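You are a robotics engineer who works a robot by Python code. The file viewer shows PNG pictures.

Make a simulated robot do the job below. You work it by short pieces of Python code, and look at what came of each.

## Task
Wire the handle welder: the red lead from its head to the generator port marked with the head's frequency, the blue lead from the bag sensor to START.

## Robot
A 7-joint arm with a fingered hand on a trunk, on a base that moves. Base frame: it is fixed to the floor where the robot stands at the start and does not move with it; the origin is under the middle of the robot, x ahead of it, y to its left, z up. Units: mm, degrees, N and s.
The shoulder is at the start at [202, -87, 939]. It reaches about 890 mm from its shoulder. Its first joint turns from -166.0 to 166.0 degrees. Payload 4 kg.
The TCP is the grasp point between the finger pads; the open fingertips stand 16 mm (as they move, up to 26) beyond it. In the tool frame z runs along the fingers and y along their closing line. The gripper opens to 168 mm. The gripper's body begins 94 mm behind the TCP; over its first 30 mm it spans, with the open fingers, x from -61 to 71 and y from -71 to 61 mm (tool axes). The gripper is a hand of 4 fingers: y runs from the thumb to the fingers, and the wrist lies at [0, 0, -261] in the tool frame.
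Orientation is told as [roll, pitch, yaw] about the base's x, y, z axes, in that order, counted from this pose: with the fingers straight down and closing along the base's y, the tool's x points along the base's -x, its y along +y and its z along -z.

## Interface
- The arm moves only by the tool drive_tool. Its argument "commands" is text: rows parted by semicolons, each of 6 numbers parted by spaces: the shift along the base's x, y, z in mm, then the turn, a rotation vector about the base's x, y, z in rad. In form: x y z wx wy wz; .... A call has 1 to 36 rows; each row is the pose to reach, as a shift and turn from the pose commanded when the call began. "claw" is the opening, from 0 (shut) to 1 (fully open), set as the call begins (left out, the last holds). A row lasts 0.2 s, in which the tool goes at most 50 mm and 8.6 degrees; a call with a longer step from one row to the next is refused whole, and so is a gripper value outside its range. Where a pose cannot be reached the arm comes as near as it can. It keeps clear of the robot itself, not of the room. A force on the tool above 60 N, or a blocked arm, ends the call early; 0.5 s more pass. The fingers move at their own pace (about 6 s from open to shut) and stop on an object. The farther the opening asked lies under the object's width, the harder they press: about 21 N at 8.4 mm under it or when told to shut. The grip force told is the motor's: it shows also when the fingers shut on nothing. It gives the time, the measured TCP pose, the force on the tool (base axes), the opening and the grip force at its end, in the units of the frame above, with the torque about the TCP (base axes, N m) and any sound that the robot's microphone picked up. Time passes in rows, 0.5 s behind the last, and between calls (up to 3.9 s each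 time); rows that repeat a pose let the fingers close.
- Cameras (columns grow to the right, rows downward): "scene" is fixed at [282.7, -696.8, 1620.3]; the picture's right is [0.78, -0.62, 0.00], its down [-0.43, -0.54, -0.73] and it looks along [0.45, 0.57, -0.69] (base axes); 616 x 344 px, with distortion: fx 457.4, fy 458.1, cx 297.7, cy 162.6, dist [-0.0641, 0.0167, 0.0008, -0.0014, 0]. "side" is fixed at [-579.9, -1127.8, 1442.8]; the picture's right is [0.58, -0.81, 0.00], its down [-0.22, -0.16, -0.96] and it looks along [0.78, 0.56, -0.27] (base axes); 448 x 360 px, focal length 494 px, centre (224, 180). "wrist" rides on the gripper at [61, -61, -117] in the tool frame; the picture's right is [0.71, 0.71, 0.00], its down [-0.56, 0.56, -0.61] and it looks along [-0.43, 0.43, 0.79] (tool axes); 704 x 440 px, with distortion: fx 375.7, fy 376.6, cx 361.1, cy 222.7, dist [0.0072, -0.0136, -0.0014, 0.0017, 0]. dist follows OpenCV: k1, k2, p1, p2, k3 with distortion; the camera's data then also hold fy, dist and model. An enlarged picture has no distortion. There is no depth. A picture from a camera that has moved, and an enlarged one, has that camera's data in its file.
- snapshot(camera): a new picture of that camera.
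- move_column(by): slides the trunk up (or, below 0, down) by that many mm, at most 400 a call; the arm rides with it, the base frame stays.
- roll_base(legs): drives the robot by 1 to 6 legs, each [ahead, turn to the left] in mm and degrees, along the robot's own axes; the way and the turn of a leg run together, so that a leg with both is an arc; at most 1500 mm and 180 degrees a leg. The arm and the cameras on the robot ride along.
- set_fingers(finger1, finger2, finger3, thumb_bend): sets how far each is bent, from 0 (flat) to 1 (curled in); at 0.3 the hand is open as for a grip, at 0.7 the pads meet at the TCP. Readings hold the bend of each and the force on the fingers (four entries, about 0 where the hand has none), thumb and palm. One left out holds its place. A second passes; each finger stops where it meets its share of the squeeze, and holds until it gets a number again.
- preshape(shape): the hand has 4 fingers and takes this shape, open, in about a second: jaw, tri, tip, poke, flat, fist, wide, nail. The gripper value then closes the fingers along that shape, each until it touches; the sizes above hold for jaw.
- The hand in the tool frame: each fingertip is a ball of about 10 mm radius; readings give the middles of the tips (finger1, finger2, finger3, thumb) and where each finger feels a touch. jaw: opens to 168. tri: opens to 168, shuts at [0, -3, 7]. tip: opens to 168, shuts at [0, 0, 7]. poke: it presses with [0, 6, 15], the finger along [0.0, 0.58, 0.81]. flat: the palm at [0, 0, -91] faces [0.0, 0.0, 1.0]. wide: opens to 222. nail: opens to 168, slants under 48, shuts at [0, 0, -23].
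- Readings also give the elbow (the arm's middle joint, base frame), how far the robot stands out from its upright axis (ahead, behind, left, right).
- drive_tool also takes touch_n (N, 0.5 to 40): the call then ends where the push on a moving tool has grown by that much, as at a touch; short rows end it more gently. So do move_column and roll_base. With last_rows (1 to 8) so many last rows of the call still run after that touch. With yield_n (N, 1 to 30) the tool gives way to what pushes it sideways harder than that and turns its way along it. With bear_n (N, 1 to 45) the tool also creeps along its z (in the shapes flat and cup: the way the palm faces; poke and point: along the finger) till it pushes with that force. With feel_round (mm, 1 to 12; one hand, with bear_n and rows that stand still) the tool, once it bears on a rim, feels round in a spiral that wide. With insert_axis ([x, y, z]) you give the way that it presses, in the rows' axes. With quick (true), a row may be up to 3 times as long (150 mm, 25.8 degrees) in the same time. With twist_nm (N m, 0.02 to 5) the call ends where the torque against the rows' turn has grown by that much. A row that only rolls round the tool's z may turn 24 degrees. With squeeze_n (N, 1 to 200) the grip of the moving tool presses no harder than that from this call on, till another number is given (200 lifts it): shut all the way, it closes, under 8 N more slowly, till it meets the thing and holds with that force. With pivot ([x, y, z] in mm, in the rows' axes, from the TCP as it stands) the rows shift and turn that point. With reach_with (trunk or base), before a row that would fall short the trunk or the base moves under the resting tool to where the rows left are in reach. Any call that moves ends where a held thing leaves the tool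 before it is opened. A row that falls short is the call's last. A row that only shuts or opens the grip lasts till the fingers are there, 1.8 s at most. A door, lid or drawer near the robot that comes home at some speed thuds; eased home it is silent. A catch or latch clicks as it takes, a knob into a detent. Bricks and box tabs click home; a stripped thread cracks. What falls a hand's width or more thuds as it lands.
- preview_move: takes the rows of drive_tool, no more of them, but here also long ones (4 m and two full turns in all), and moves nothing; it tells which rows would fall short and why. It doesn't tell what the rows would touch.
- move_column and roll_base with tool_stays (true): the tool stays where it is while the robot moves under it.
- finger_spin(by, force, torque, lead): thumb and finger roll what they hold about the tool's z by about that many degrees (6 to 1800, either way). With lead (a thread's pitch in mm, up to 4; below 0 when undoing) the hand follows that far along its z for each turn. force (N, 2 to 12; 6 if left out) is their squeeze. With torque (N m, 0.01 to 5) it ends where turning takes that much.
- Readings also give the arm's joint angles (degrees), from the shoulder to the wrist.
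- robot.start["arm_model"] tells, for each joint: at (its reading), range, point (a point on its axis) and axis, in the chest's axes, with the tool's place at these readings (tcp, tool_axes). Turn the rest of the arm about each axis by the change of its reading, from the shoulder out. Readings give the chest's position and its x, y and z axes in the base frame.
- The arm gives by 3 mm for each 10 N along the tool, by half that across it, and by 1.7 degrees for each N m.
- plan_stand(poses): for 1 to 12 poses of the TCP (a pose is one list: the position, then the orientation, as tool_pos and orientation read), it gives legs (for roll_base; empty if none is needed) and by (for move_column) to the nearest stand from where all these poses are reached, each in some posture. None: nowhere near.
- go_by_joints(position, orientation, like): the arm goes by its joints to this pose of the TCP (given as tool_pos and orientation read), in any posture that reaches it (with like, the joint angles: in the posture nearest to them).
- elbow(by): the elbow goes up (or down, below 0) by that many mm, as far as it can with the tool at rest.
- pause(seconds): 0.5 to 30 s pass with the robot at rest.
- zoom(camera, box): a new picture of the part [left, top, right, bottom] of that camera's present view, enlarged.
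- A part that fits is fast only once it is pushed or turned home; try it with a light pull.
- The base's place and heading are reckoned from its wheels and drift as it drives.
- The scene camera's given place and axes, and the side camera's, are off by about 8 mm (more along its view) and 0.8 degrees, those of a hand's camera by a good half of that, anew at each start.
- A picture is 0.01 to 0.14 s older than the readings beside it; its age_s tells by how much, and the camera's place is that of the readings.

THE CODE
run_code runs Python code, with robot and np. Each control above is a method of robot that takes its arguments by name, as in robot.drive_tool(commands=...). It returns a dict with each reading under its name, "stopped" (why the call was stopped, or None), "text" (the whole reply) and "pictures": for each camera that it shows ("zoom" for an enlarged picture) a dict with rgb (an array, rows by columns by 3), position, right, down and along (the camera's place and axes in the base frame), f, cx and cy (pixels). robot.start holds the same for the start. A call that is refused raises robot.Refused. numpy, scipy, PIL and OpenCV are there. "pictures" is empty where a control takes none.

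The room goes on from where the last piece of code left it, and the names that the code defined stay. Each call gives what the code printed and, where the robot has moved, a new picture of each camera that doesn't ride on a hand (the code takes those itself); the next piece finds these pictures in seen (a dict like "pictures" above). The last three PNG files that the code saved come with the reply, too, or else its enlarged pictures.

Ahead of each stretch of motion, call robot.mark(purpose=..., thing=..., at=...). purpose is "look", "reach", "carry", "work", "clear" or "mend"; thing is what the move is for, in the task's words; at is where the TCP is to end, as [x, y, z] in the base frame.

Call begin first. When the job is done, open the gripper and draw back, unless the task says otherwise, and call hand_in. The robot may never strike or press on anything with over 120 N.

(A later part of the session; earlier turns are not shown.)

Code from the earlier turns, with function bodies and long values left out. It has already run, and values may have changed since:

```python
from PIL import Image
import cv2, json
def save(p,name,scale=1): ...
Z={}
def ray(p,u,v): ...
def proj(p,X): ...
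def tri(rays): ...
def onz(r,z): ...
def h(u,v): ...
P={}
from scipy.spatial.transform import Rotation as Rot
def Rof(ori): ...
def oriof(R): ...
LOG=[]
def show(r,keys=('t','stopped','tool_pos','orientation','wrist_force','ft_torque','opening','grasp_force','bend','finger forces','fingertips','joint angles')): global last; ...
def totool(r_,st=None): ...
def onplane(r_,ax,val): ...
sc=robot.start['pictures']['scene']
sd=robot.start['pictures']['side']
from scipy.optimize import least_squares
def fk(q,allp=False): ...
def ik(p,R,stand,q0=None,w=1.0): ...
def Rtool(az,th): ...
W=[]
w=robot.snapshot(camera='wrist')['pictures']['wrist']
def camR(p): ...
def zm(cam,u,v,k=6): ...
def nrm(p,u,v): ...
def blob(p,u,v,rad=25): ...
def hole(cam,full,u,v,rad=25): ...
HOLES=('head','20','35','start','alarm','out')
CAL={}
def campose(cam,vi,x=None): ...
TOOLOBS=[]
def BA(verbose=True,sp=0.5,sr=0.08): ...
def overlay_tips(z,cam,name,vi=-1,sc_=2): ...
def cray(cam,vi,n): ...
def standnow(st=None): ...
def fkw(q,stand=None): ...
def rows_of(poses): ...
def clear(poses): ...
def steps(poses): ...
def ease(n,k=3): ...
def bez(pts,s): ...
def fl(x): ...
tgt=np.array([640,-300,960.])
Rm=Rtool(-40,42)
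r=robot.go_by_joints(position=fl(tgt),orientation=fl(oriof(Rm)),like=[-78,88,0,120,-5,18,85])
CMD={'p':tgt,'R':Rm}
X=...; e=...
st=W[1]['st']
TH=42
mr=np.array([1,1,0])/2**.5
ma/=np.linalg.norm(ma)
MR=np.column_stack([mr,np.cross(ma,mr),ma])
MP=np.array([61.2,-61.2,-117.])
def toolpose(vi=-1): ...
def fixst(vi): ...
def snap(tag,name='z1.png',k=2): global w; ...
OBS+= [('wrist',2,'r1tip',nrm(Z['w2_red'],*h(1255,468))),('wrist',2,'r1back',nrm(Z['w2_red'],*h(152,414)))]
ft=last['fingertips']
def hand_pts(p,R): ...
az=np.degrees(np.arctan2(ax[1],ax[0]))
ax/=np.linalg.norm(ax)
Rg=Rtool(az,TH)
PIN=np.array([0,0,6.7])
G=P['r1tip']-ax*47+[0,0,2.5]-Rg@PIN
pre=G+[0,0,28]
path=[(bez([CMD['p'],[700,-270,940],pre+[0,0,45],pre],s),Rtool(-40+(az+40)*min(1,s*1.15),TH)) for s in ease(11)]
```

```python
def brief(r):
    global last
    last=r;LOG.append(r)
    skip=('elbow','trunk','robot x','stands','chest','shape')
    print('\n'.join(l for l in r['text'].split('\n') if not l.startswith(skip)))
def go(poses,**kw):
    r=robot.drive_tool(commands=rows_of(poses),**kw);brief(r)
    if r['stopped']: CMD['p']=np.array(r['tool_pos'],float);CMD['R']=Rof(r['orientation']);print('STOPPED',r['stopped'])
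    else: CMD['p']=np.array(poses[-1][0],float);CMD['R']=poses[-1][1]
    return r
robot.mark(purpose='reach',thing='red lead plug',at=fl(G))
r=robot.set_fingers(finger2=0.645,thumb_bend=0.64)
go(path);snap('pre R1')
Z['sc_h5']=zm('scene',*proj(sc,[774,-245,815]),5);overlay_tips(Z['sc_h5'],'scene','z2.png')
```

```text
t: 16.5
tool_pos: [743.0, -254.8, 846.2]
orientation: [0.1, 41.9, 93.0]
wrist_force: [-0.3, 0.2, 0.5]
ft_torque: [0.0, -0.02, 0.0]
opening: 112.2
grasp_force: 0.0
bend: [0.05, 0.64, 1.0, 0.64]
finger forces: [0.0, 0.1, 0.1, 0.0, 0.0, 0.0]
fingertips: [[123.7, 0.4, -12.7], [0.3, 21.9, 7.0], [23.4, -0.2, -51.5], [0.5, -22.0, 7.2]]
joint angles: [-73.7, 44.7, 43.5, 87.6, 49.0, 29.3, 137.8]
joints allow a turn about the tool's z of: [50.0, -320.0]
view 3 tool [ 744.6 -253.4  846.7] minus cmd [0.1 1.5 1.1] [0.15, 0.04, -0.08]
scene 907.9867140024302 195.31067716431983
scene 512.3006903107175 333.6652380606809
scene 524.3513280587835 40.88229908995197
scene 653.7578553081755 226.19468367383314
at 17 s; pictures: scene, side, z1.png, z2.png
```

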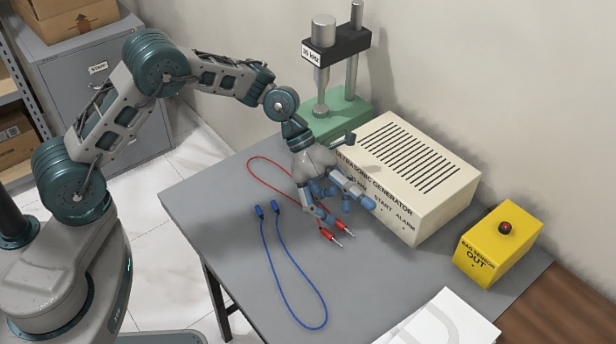

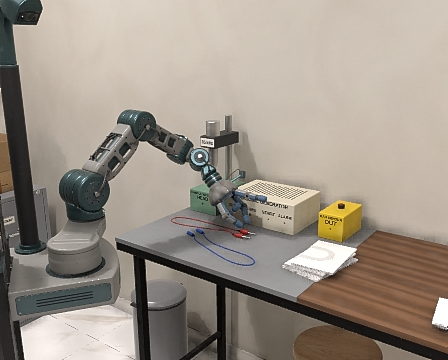

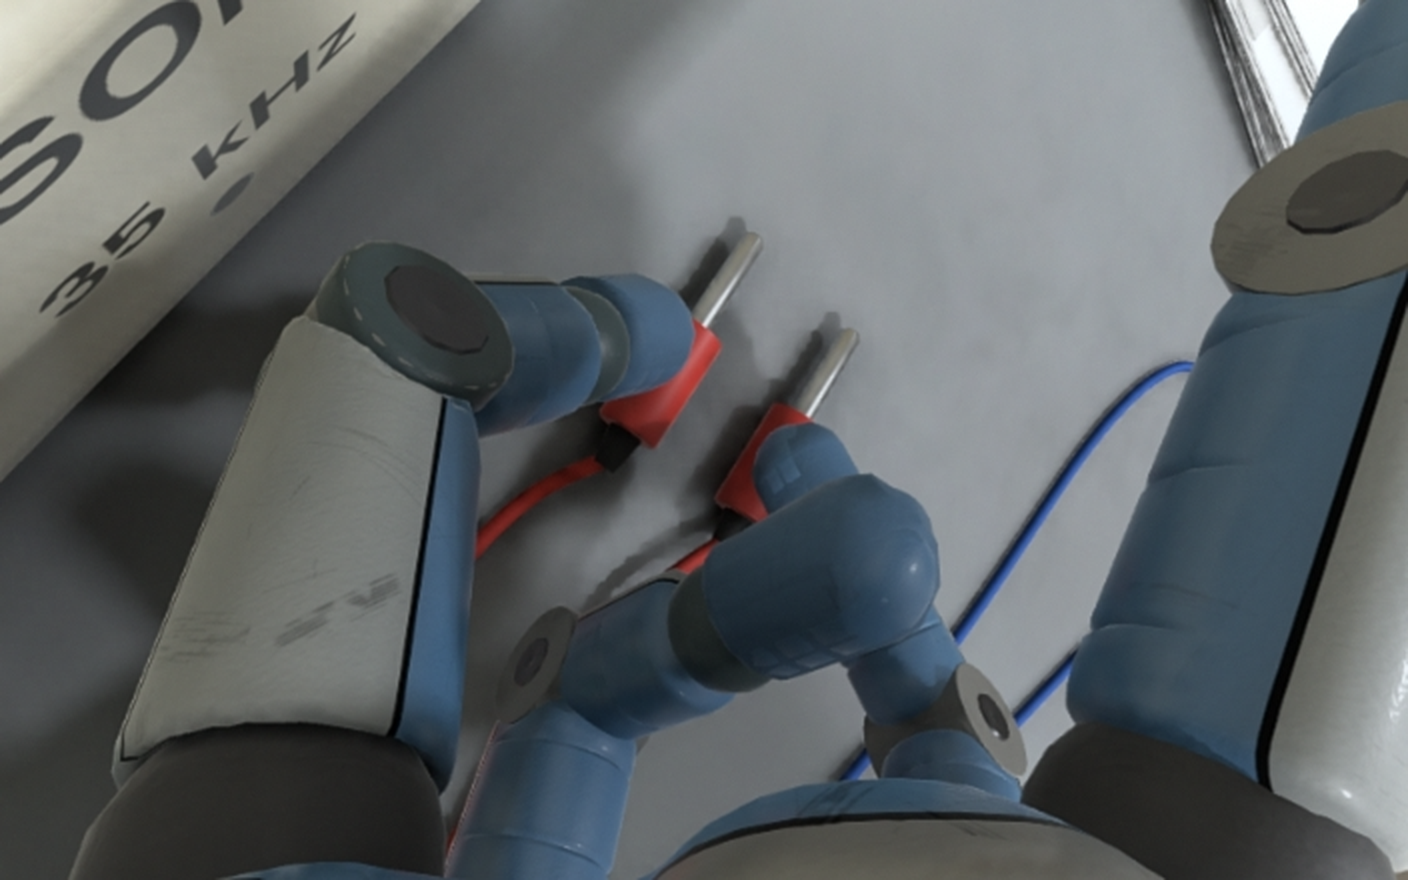

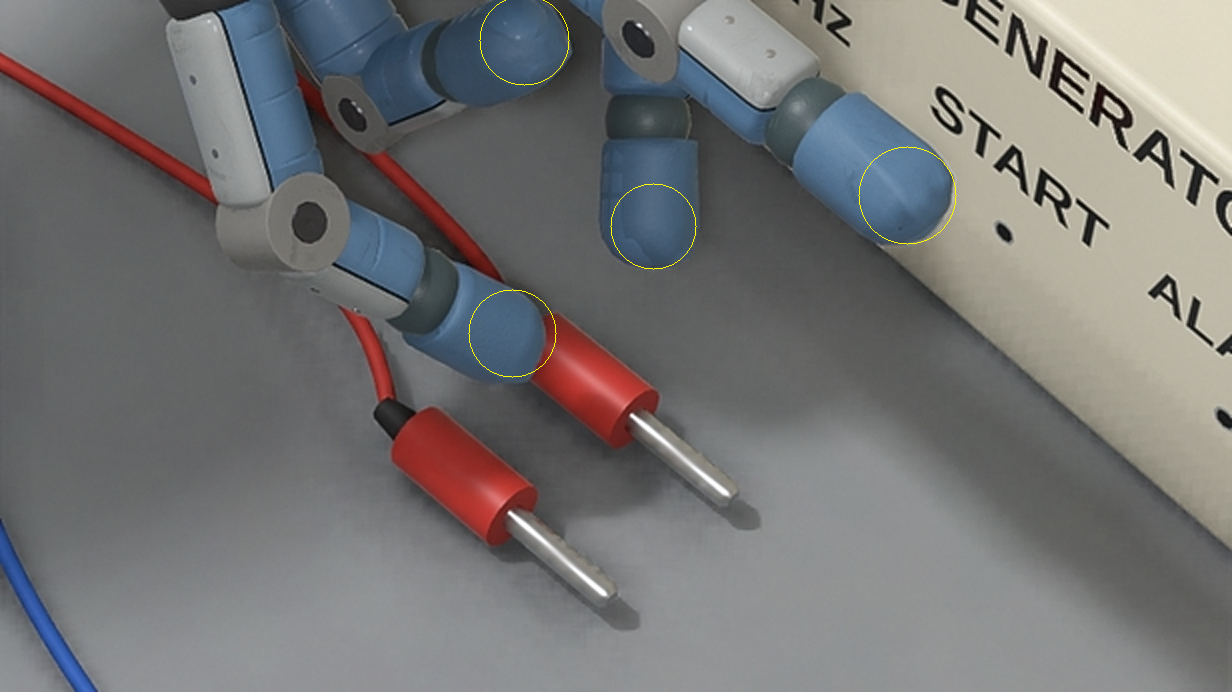

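```python
Z['w3']=zm('wrist',365,190,2.6);overlay_tips(Z['w3'],'wrist','z0.png')
Z['w3h']=zm('wrist',116,97,6);save(Z['w3h'],'z1.png',1)
Z['sd_h5']=zm('side',240,220,6);overlay_tips(Z['sd_h5'],'side','z2.png')
def cproj(cam,vi,z,X,k=2):
    vi=vi%len(W)
    o,R=campose(cam,vi,CAL[cam]+(CAL['dv'][vi] if cam=='wrist' and vi<len(CAL['dv']) else 0));q=R.T@(np.array(X)-o)
    return (np.array([z['cx'],z['cy']])+z['f']*q[:2]/q[2]+.5)*k-.5
for k in('r1tip','r1back','r2tip'): print(k,cproj('wrist',3,Z['w3'],P[k]))
print(cproj('wrist',3,Z['w3h'],P['35'],1))
```

```text
wrist 2786.6623339567636 -949.7263124529053
wrist 885.2900975268564 654.6646135470613
wrist 1034.0721414545503 904.8300567019322
wrist 483.5788096703922 319.9075122245726
side 746.3211586707515 116.28331211846111
side 455.49189394315613 422.0941097926999
side 428.2184862410123 187.55343074112022
side 533.7663039329575 374.8029947854147
r1tip [803.   81.1]
r1back [403.1 683.6]
r2tip [1047.7  328.4]
[421.6 244. ]
at 17 s; pictures: z0.png, z1.png, z2.png
```

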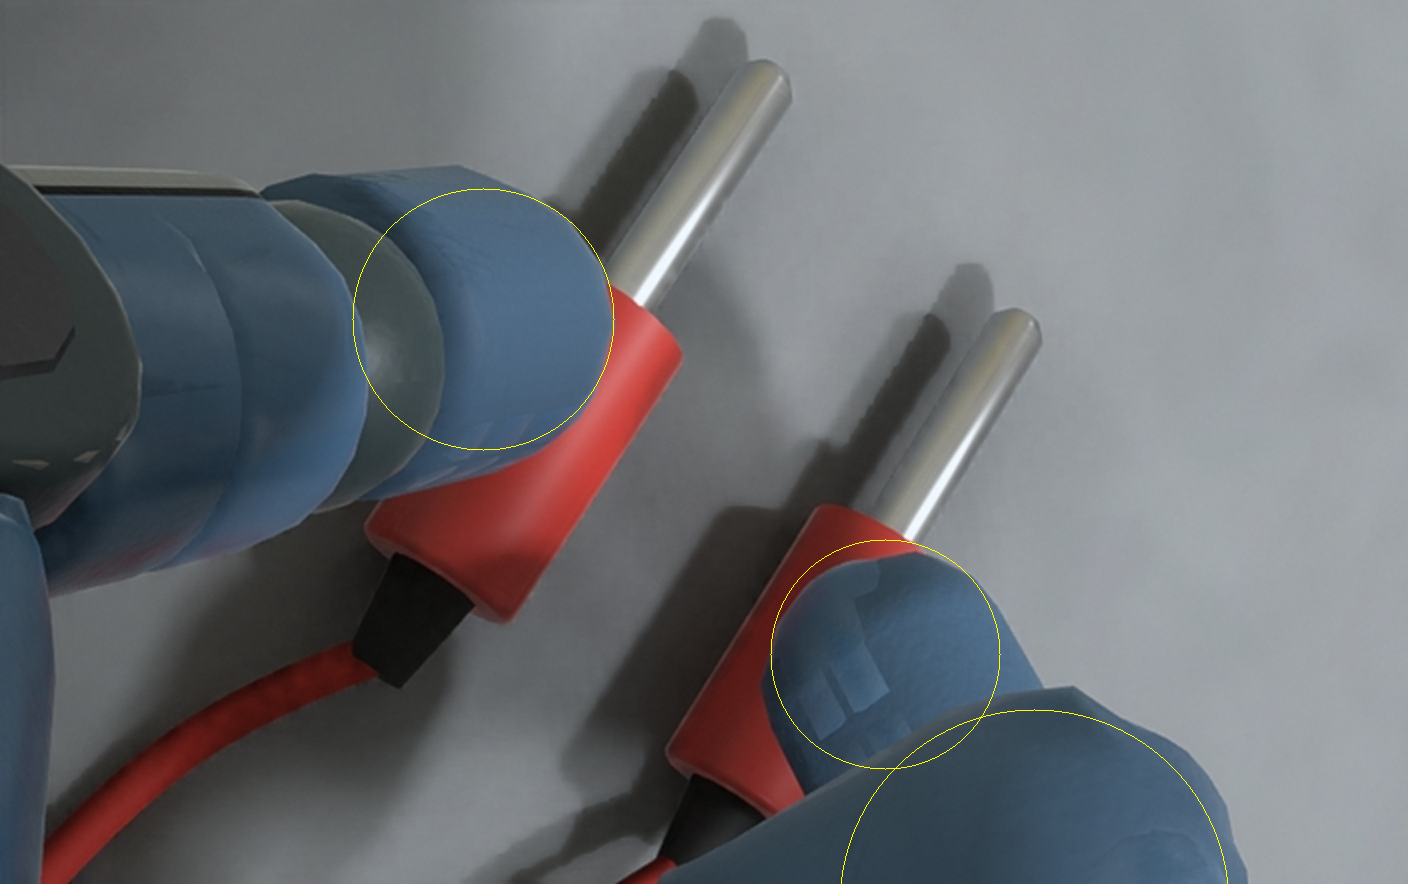

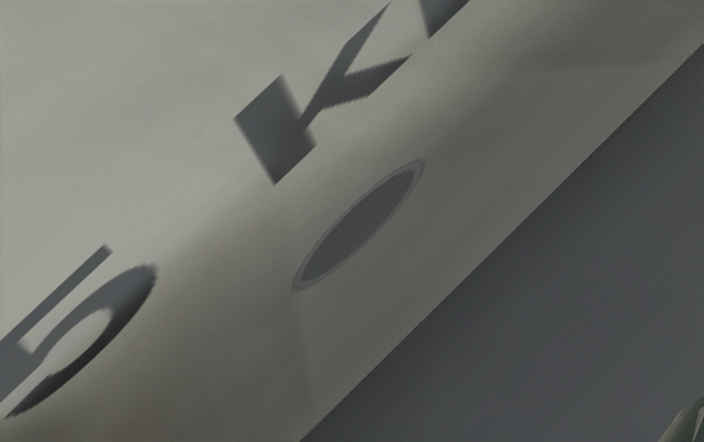

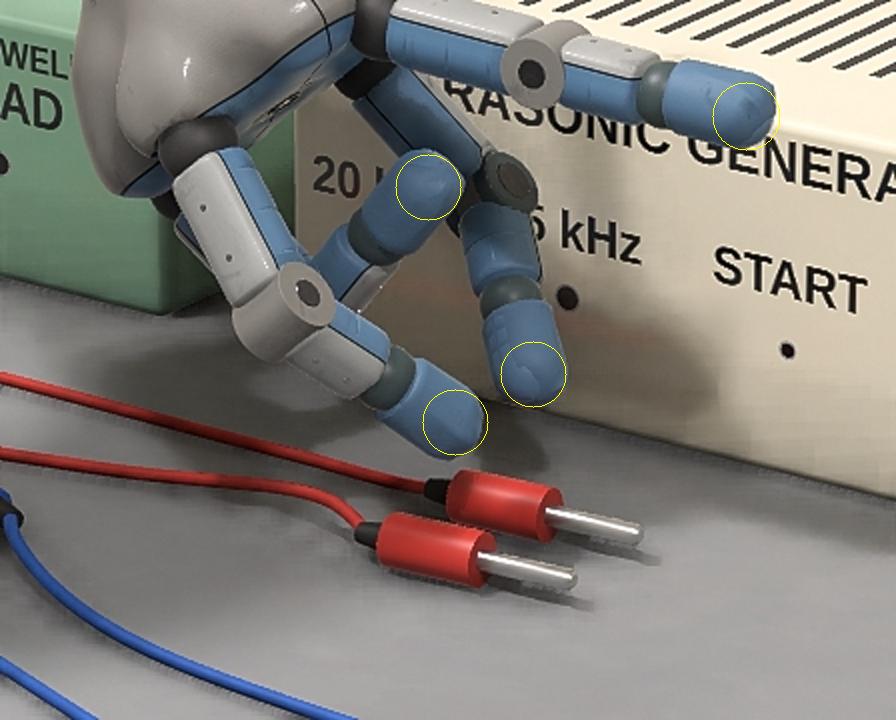

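```python
OBS+=[('wrist',3,'r1tip',nrm(Z['w3'],*h(777,66))),('wrist',3,'r1back',nrm(Z['w3'],*h(377,669))),('wrist',3,'r2tip',nrm(Z['w3'],*h(1026,313))),('wrist',3,'35',nrm(Z['w3h'],357.5,224.5))]
ft=last['fingertips']
for cam,zk,i,uv,s in[('scene','sc_h5',0,(902,190),1.),('scene','sc_h5',1,(501,335),1.),('scene','sc_h5',3,(651,224),1.),('side','sd_h5',0,(742,112),1.),('side','sd_h5',1,(451,421),1.),('side','sd_h5',3,(530,372),1.),('wrist','w3',3,(478,316),.7),('wrist','w3',1,(882,662),.7)]:
    TOOLOBS.append((cam,3,ft[i],nrm(Z[zk],*h(*uv)),s))
def prior(vi):
    v=W[vi];p,R=toolpose(vi);ps=[p,np.array(v['st']['raw_pos'])];Rs=[R]
    if 'cmd' in v and np.linalg.norm(v['cmd'][0]-p)<4 and not v.get('contact'): ps.append(v['cmd'][0]);Rs.append(v['cmd'][1])
    return np.mean(ps,0),Rot.from_matrix(np.array(Rs)).mean().as_matrix()
def truetool(vi,dv=None):
    vi=vi%len(W)
    if 'prior' not in W[vi]: W[vi]['prior']=prior(vi)
    p,R=W[vi]['prior']
    if dv is None: dv=CAL['dv'][vi] if vi<len(CAL['dv']) else np.zeros(6)
    return p+dv[:3],Rot.from_rotvec(np.radians(dv[3:])).as_matrix()@R
FIX={}
for k_,p_ in(('scene',sc),('side',sd)):
    U,_,Vt=np.linalg.svd(camR(p_));FIX[k_]=(np.array(p_['position']),U@Vt)
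def mount(x=None):
    x=CAL['wrist'] if x is None else x
    return MP+MR@x[:3],MR@Rot.from_rotvec(np.radians(x[3:])).as_matrix()
def campose(cam,vi,x=None,dv=None):
    x=CAL[cam] if x is None else x
    if cam=='wrist':
        p,R=truetool(vi,dv);o,M=mount(x);return p+R@o,R@M
    o,R=FIX[cam];return o+R@x[:3],R@Rot.from_rotvec(np.radians(x[3:])).as_matrix()
def cray(cam,vi,n):
    o,R=campose(cam,vi);d=R@np.r_[n,1];return o,d/np.linalg.norm(d)
def cproj(cam,vi,z,X,k=2):
    o,R=campose(cam,vi);q=R.T@(np.array(X)-o)
    return (np.array([z['cx'],z['cy']])+z['f']*q[:2]/q[2]+.5)*k-.5
def cpix(cam,X):
    o,R=campose(cam,-1);q=R.T@(np.array(X)-o);p={'scene':sc,'side':sd,'wrist':w}[cam]
    return proj(p,np.array(p['position'])+camR(p)@q)
def overlay_tips(z,cam,name,vi=-1,sc_=2):
    im=cv2.resize(z['rgb'],None,fx=sc_,fy=sc_,interpolation=cv2.INTER_CUBIC);o,R=campose(cam,vi);p,Rt=truetool(vi)
    for t in W[vi]['st']['fingertips']:
        q=R.T@(p+Rt@t-o);u,v=z['cx']+z['f']*q[0]/q[2],z['cy']+z['f']*q[1]/q[2]
        cv2.circle(im,(int((u+.5)*sc_),int((v+.5)*sc_)),int(9.5*z['f']/q[2]*sc_),(255,255,0),1)
    Image.fromarray(im).save(name)
def BA(verbose=True,sp=0.7,sr=0.1,only=None):
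    names=sorted({o[2] for o in OBS});nv=len(W)
    def unpack(x):
        c={'wrist':x[:6],'scene':x[6:12],'side':x[12:18]};dv=x[18:18+6*nv].reshape(-1,6);pts=dict(zip(names,x[18+6*nv:].reshape(-1,3)));return c,dv,pts
    def f(x,det=False):
        c,dv,pts=unpack(x);r=[c['wrist']/np.array([3,3,3,.35,.35,.35]),c['scene']/np.array([9,9,12,.8,.8,.8]),c['side']/np.array([9,9,12,.8,.8,.8]),(dv/np.array([sp]*3+[sr]*3)).ravel()]
        cp={};D=[]
        def CP(cam,vi):
            key=(cam,vi if cam=='wrist' else 0)
            if key not in cp: cp[key]=campose(cam,vi,c[cam],dv[vi])
            return cp[key]
        for cam,vi,k,n in OBS:
            o,R=CP(cam,vi);q=R.T@(pts[k]-o);e=(q[:2]/q[2]-n)*q[2]
            r.append(e/(0.15 if k in HOLES else 1.5 if k.startswith('gen') else 0.3 if cam=='wrist' else 0.7));D.append((cam,vi,k,e))
        for cam,vi,t,n,s in TOOLOBS:
            o,R=CP(cam,vi);p,Rt=truetool(vi,dv[vi]);q=R.T@(p+Rt@np.array(t)-o);e=(q[:2]/q[2]-n)*q[2];r.append(e/s);D.append((cam,vi,'tool',e))
        zs=np.array([pts[k][2] for k in HOLES]);r.append((zs-zs.mean())/0.2)
        for g in('r','b'):
            zs=np.array([pts[g+k][2] for k in('1tip','2tip','1back','2back')]);r.append((zs-zs.mean())/0.5)
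        return D if det else np.concatenate(r)
    x0=np.r_[CAL['wrist'],CAL['scene'],CAL['side'],np.zeros(6*nv),np.concatenate([P[k] for k in names])]
    s=least_squares(f,x0,max_nfev=12);c,dv,pts=unpack(s.x);CAL.update(c);P.update(pts);CAL['dv']=dv
    sg=np.sqrt(np.diag(np.linalg.inv(s.jac.T@s.jac)));cs,_,ps=unpack(sg)
    with np.printoptions(precision=2):
        print('cost',round(s.cost,1),c,'sig',cs['wrist'])
        if verbose:
            print(dv[-3:])
            for k in (only or names): print(k,pts[k],ps[k])
            print([d for d in f(s.x,True) if np.abs(d[3]).max()>(0.3 if d[2] in HOLES else 1.2)])
BA()
p,R=truetool(-1);print('true',p,'cmd',CMD['p'])
zt=P['r1tip'][2]-8
ax=P['r1tip']-P['r1back'];ax[2]=0;az=np.degrees(np.arctan2(ax[1],ax[0]));ax/=np.linalg.norm(ax)
PIN=np.array([0.4,0,7.1]);Rg=Rtool(az,TH)
G=P['r1tip']-ax*47+[0,0,2.0]-Rg@PIN;print(az,G,G-p)
```

```text
cost 16.9 {'wrist': array([ 0.29, -0.1 , -0.09, -0.27, -0.26,  0.11]), 'scene': array([-6.37, -0.77,  8.7 , -1.23,  0.36,  0.8 ]), 'side': array([-6.82, -0.06,  2.16, -0.05,  0.03,  0.49])} sig [0.55 0.54 0.74 0.13 0.14 0.15]
[[-0.12 -0.13 -0.16  0.03 -0.    0.03]
 [ 0.74 -0.07 -0.31  0.05 -0.02  0.06]
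 [-0.59  0.11  0.49 -0.01  0.02 -0.07]]
20 [ 828.98 -163.96  840.22] [0.83 0.73 0.8 ]
35 [ 827.36 -231.69  840.18] [0.73 0.65 0.78]
alarm [ 823.84 -373.15  840.22] [0.8  0.73 0.79]
b1back [ 661.12 -151.75  807.2 ] [0.74 0.61 0.89]
b1tip [ 676.8  -101.2   806.91] [1.14 1.06 0.94]
b2back [ 624.49 -140.32  807.21] [0.71 0.63 0.89]
b2tip [640.06 -89.2  806.9 ] [0.82 0.74 0.91]
genBL [ 833.54 -129.    801.2 ] [3.18 2.68 2.78]
genBR [ 826.53 -406.83  801.22] [3.02 1.88 2.69]
genTL [ 831.14 -131.54  908.51] [3.3  2.81 2.59]
genTR [ 824.38 -406.88  909.03] [3.18 1.96 2.53]
head [832.66 -14.54 840.22] [1.12 0.98 0.81]
out [ 859.96 -523.52  840.27] [1.09 0.98 0.81]
r1back [ 744.47 -237.63  808.23] [0.58 0.53 0.77]
r1tip [ 748.42 -307.27  808.23] [0.58 0.55 0.77]
r2back [ 705.9  -239.64  808.18] [0.66 0.54 0.82]
r2tip [ 710.48 -309.11  808.17] [0.62 0.59 0.78]
start [ 825.5  -308.4   840.21] [0.72 0.67 0.77]
[]
true [ 743.5 -254.3  846.6] cmd [ 744.6 -255.   845.6]
-86.7503215517531 [ 745.5 -255.3  815.2] [  2.   -1.  -31.4]
at 17 s; pictures: none, as the robot has not moved
```

```python
def line(p,R=None,n=4,k=2):
    R=CMD['R'] if R is None else R;rv=Rot.from_matrix(R@CMD['R'].T).as_rotvec()
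    return [(CMD['p']+(np.array(p)-CMD['p'])*s,Rot.from_rotvec(rv*s).as_matrix()@CMD['R']) for s in ease(n,k)]
g=np.array([747.3,-255.6,814.7])
r=go([(g+[0,0,d],Rg) for d in(22,14,7,3,0)],touch_n=3)
snap('down R1')
Z['sc_h6']=zm('scene',*cpix('scene',g),6);overlay_tips(Z['sc_h6'],'scene','z0.png')
Z['sd_h6']=zm('side',*cpix('side',g),6);overlay_tips(Z['sd_h6'],'side','z2.png')
```

```text
t: 18.6
tool_pos: [746.9, -255.4, 817.6]
orientation: [0.0, 41.9, 93.0]
wrist_force: [0.1, -0.8, 0.9]
ft_torque: [0.01, 0.02, 0.02]
opening: 112.2
grasp_force: 0.2
bend: [0.05, 0.64, 1.0, 0.64]
finger forces: [0.1, 0.5, 0.1, 0.1, 0.6, 0.0]
fingertips: [[123.7, 0.4, -12.7], [0.3, 21.9, 7.0], [23.4, -0.2, -51.5], [0.5, -22.0, 7.2]]
touch: [-, [-5.8, 26.0, 14.3], -, [-6.9, -23.0, 18.5]]
joint angles: [-73.1, 44.3, 47.6, 87.0, 47.5, 26.8, 140.8]
joints allow a turn about the tool's z of: [50.0, -330.0]
stopped in row 5: the force on the tool changed by as much as was asked; the commanded pose now lies on the row's line, as far along as the tool got
STOPPED stopped in row 5: the force on the tool changed by as much as was asked; the commanded pose now lies on the row's line, as far along as the tool got
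view 4 tool [ 747.7 -253.2  817.1] minus cmd [ 0.8  2.2 -0.5] [0.03, -0.12, 0.1]
at 19 s; pictures: scene, side, z1.png, z0.png, z2.png
```

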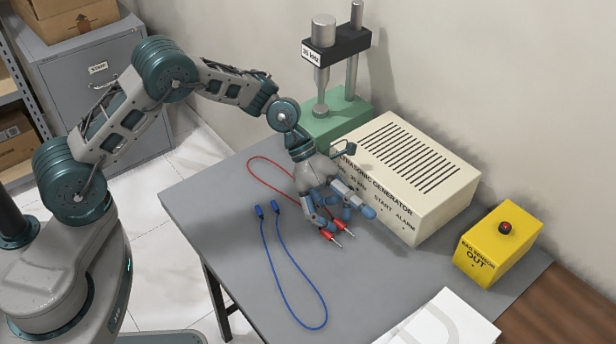

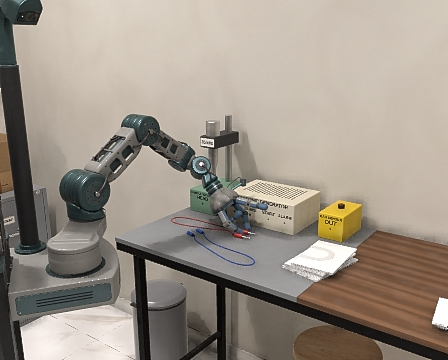

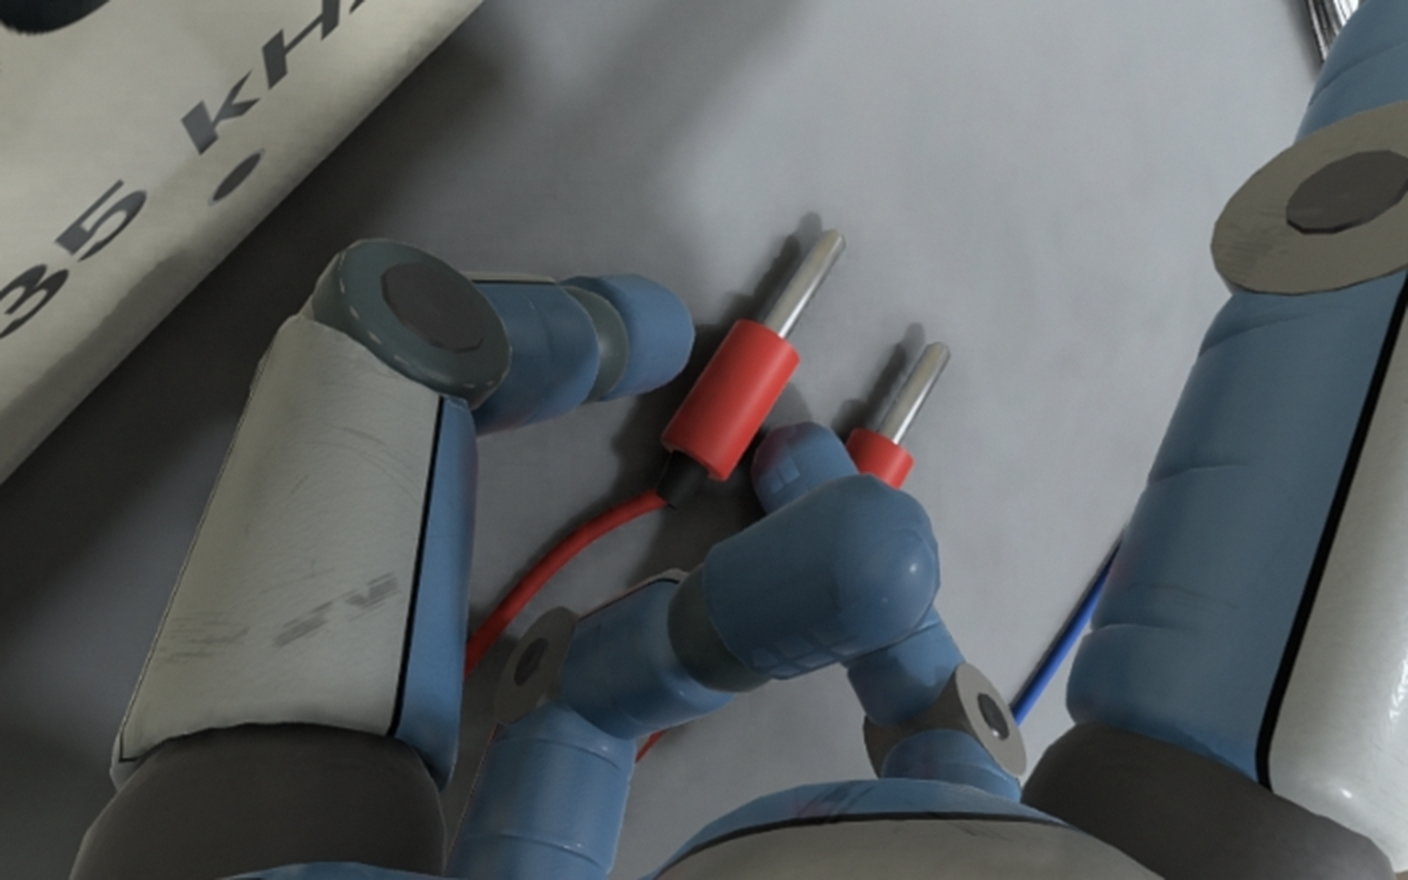

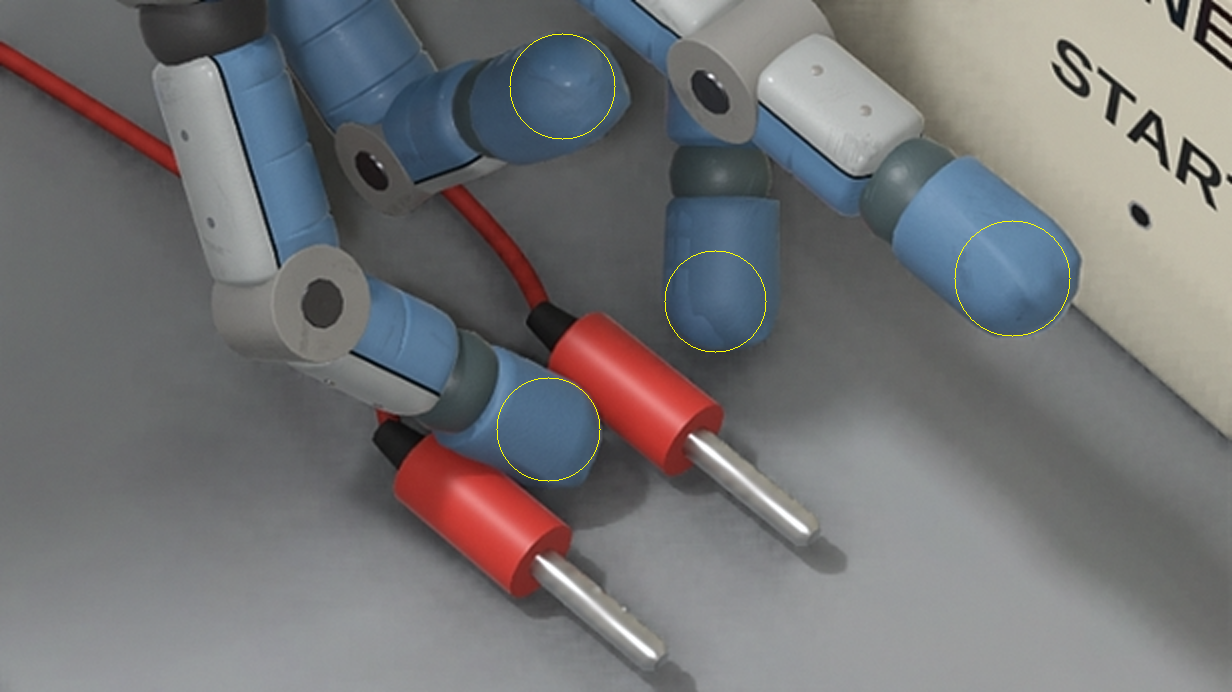

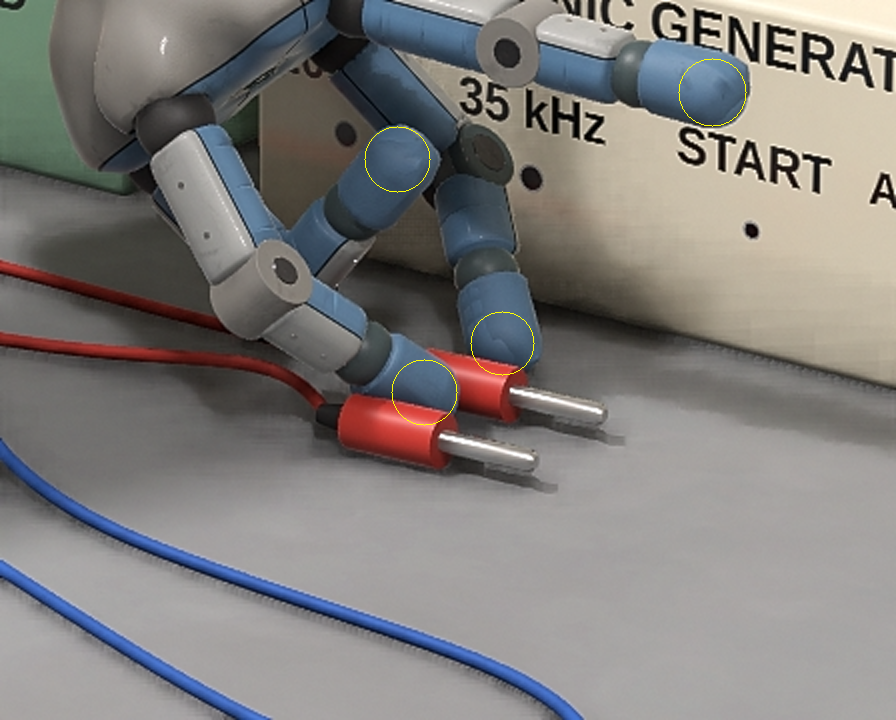

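```python
W[-1]['contact']=True
Z['w4']=zm('wrist',385,185,2.6)
r=robot.set_fingers(finger2=0.70,thumb_bend=0.70);brief(r)
snap('closed R1');W[-1]['contact']=True
Z['sc_h7']=zm('scene',*cpix('scene',g),6);save(Z['sc_h7'],'z0.png',2)
```

```text
t: 20.0
tool_pos: [746.8, -254.1, 820.3]
orientation: [0.1, 42.1, 93.3]
wrist_force: [-0.6, 1.7, 6.9]
mean force: [1.28, 1.01, 4.4]
ft_torque: [-0.06, 0.14, -0.05]
opening: 110.6
grasp_force: 6.4
bend: [0.05, 0.64, 1.0, 0.69]
finger forces: [0.1, 10.6, 0.0, 0.0, 3.6, 0.0]
fingertips: [[123.7, 0.4, -12.7], [-0.9, 18.0, 11.5], [23.4, -0.2, -51.5], [-0.1, -11.4, 7.0]]
touch: [-, [-4.2, 17.0, 17.6], -, [-0.7, -4.6, 9.7]]
joint angles: [-73.1, 44.1, 47.5, 86.8, 47.9, 27.0, 140.5]
view 5 tool [ 747.4 -253.   819.3] minus cmd [0.5 2.4 1.7] [-0.06, 0.09, 0.12]
at 20 s; pictures: scene, side, z1.png, z0.png
```

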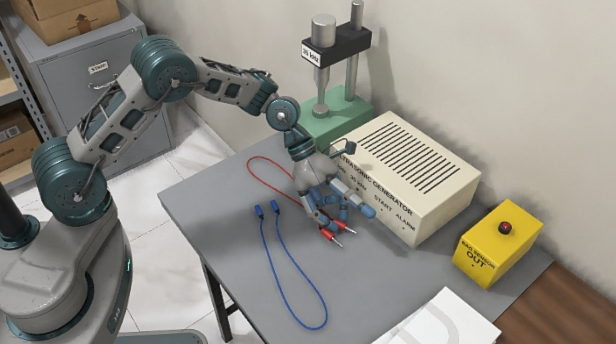

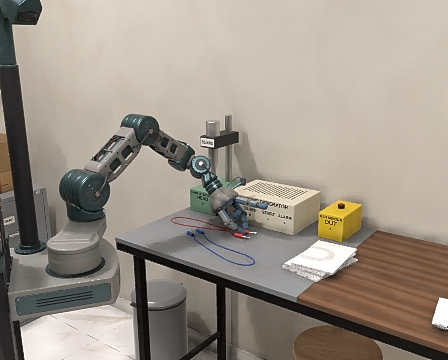

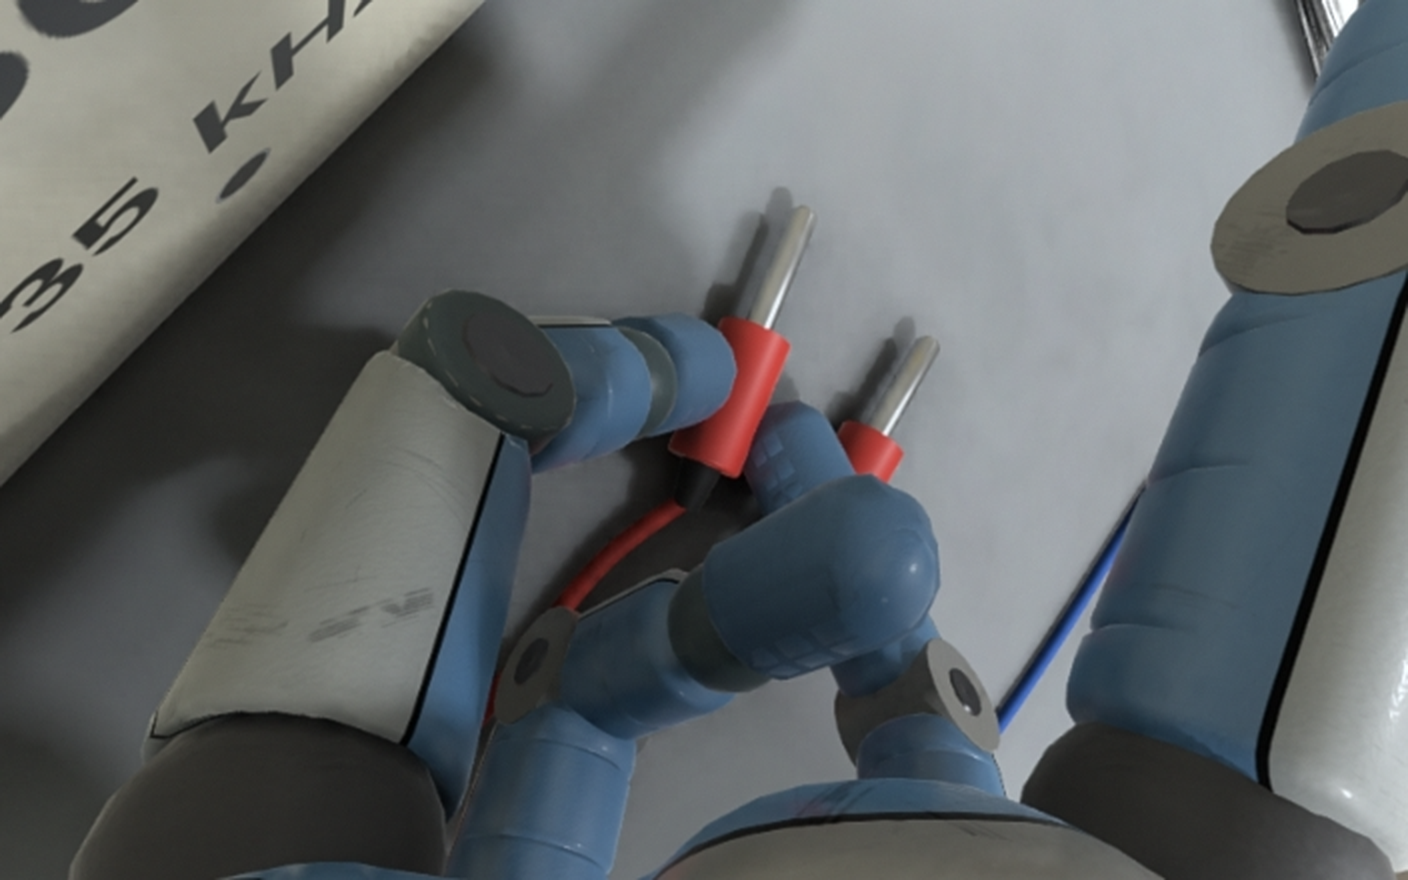

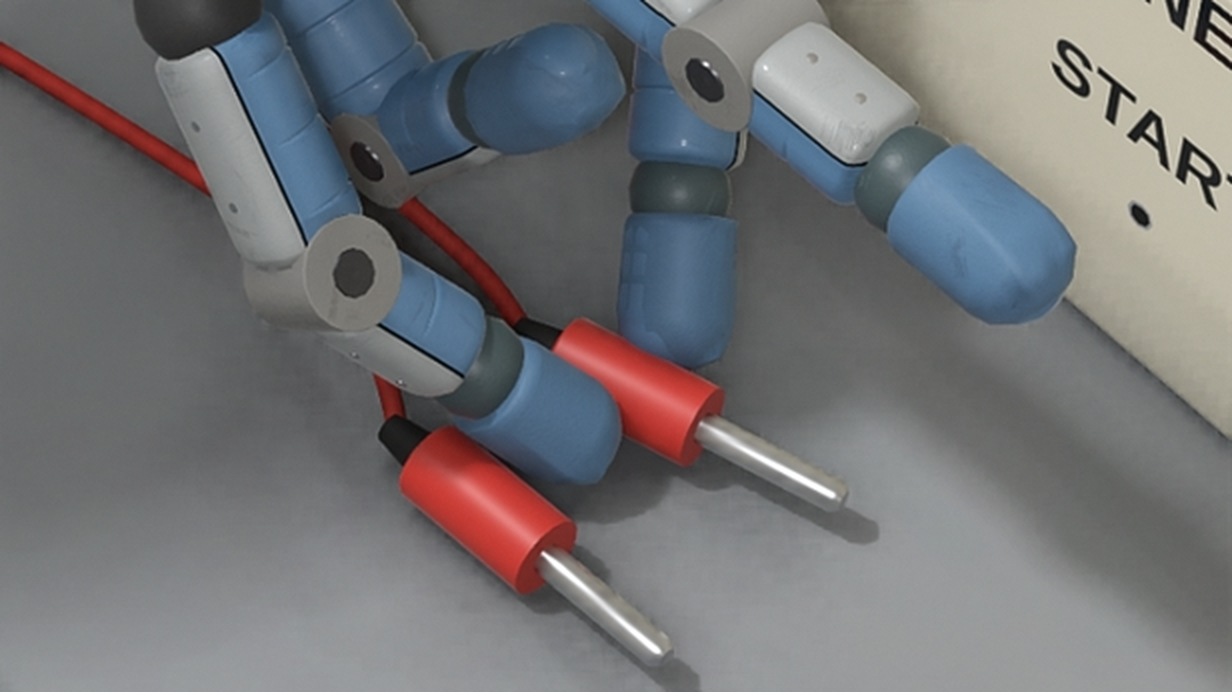

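```python
robot.mark(purpose='carry',thing='red lead plug to HEAD',at=[812,-14,848])
CMD['p']=np.array([747.2,-255.6,817.0]);CMD['R']=Rg
r=go([(CMD['p']+[0,0,d],Rg) for d in(2,5,10,18)])
snap('lift R1')
Z['sc_h8']=zm('scene',*cpix('scene',CMD['p']),6);save(Z['sc_h8'],'z0.png',2)
Z['sd_h8']=zm('side',*cpix('side',CMD['p']),6);save(Z['sd_h8'],'z2.png',2)
```

```text
t: 21.6
tool_pos: [746.3, -255.9, 836.3]
orientation: [0.0, 41.8, 93.2]
wrist_force: [1.0, -0.4, 0.4]
ft_torque: [0.02, -0.01, -0.02]
opening: 111.3
grasp_force: 1.5
bend: [0.05, 0.65, 1.0, 0.67]
finger forces: [0.0, 1.4, 0.0, 0.0, 1.3, 0.0]
fingertips: [[123.7, 0.4, -12.7], [-0.2, 16.2, 10.8], [23.4, -0.2, -51.5], [0.1, -15.3, 5.9]]
touch: [-, [-2.3, 8.2, 11.0], -, [-0.7, -7.0, 9.7]]
joint angles: [-73.0, 44.0, 45.1, 87.0, 48.5, 28.5, 138.8]
joints allow a turn about the tool's z of: [50.0, -320.0]
view 6 tool [ 748.3 -255.2  835.2] minus cmd [1.1 0.4 0.2] [0.12, -0.07, -0.07]
at 22 s; pictures: scene, side, z1.png, z0.png, z2.png
```

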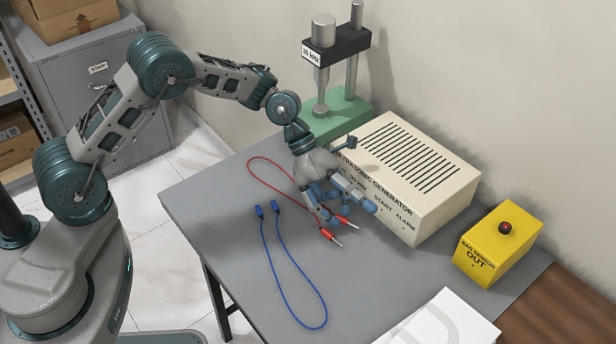

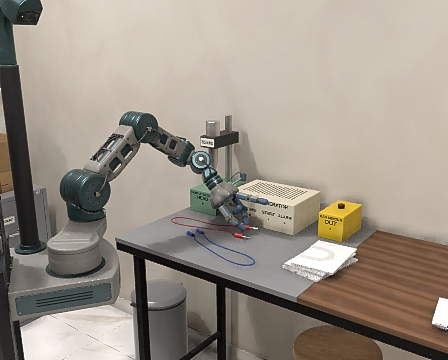

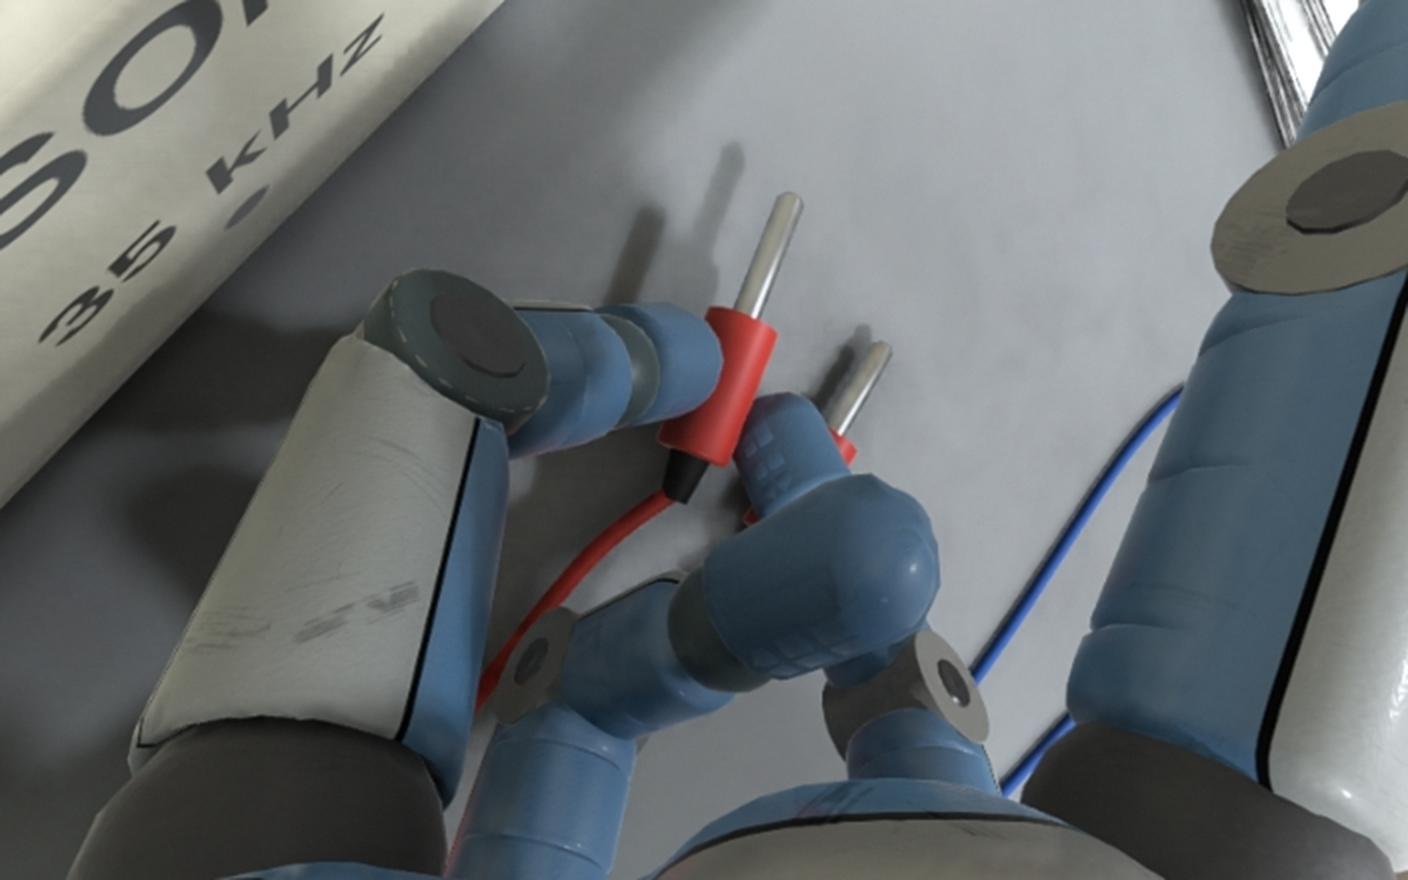

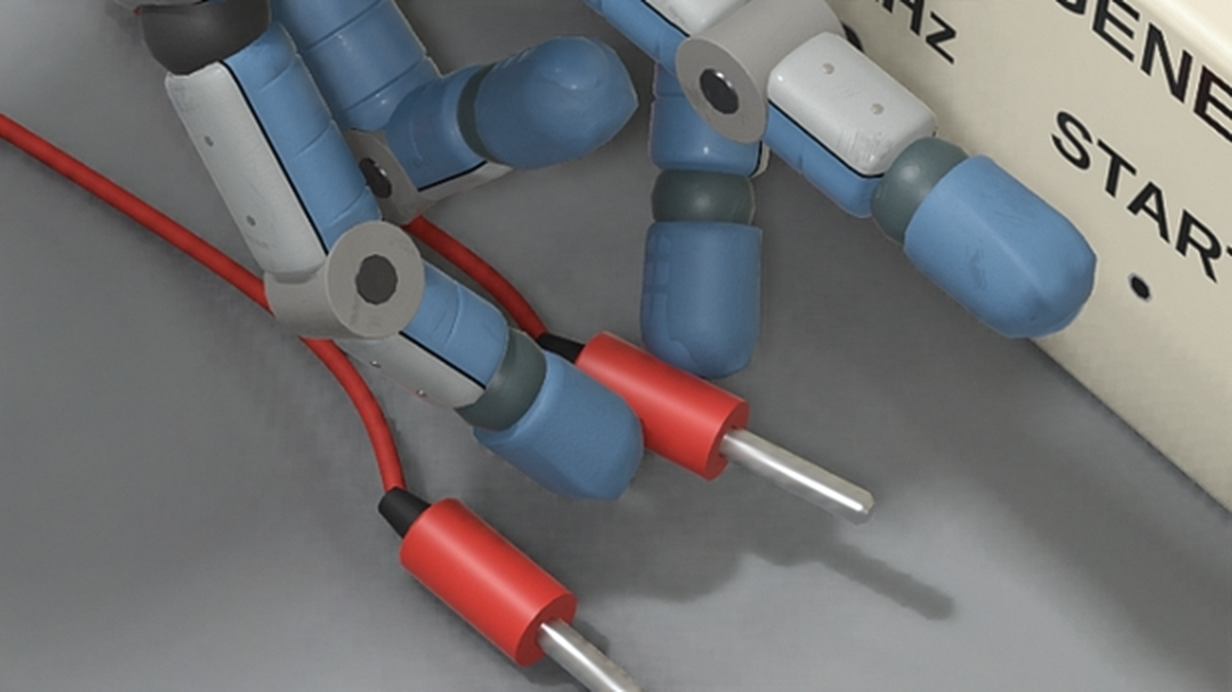

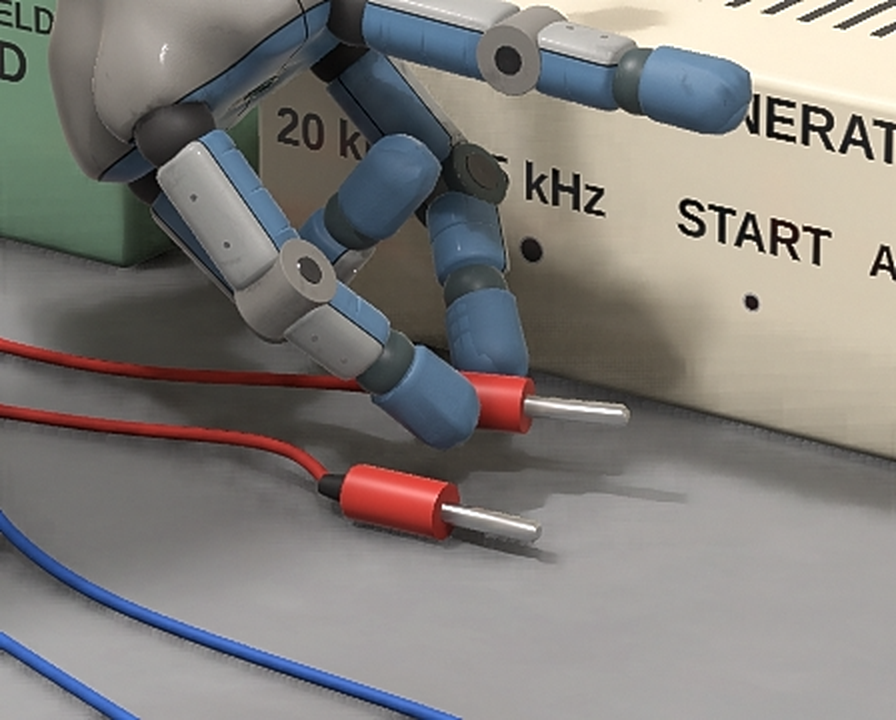

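```python
r=robot.set_fingers(finger2=0.78,thumb_bend=0.78);brief(r)
snap('tight R1')
Z['sc_h9']=zm('scene',*cpix('scene',CMD['p']),6);save(Z['sc_h9'],'z0.png',2)
Z['sd_h9']=zm('side',*cpix('side',CMD['p']),6);save(Z['sd_h9'],'z2.png',2)
```

```text
t: 22.5
tool_pos: [746.2, -255.8, 836.1]
orientation: [0.1, 41.8, 93.2]
wrist_force: [0.1, 0.0, -0.4]
mean force: [0.2, 0.31, -0.34]
ft_torque: [0.02, 0.04, 0.03]
opening: 110.4
grasp_force: 6.2
bend: [0.05, 0.64, 1.0, 0.69]
finger forces: [0.0, 6.0, 0.0, 0.1, 5.7, 0.0]
fingertips: [[123.7, 0.4, -12.7], [-0.3, 18.4, 11.7], [23.4, -0.2, -51.5], [-0.1, -9.9, 5.4]]
touch: [-, [-1.0, 10.6, 10.9], -, [-0.9, -4.2, 9.1]]
joint angles: [-73.0, 44.0, 45.1, 87.0, 48.5, 28.5, 138.8]
view 7 tool [ 748.2 -255.   835. ] minus cmd [ 1.   0.6 -0. ] [0.1, -0.04, -0.08]
at 23 s; pictures: scene, side, z1.png, z0.png, z2.png
```

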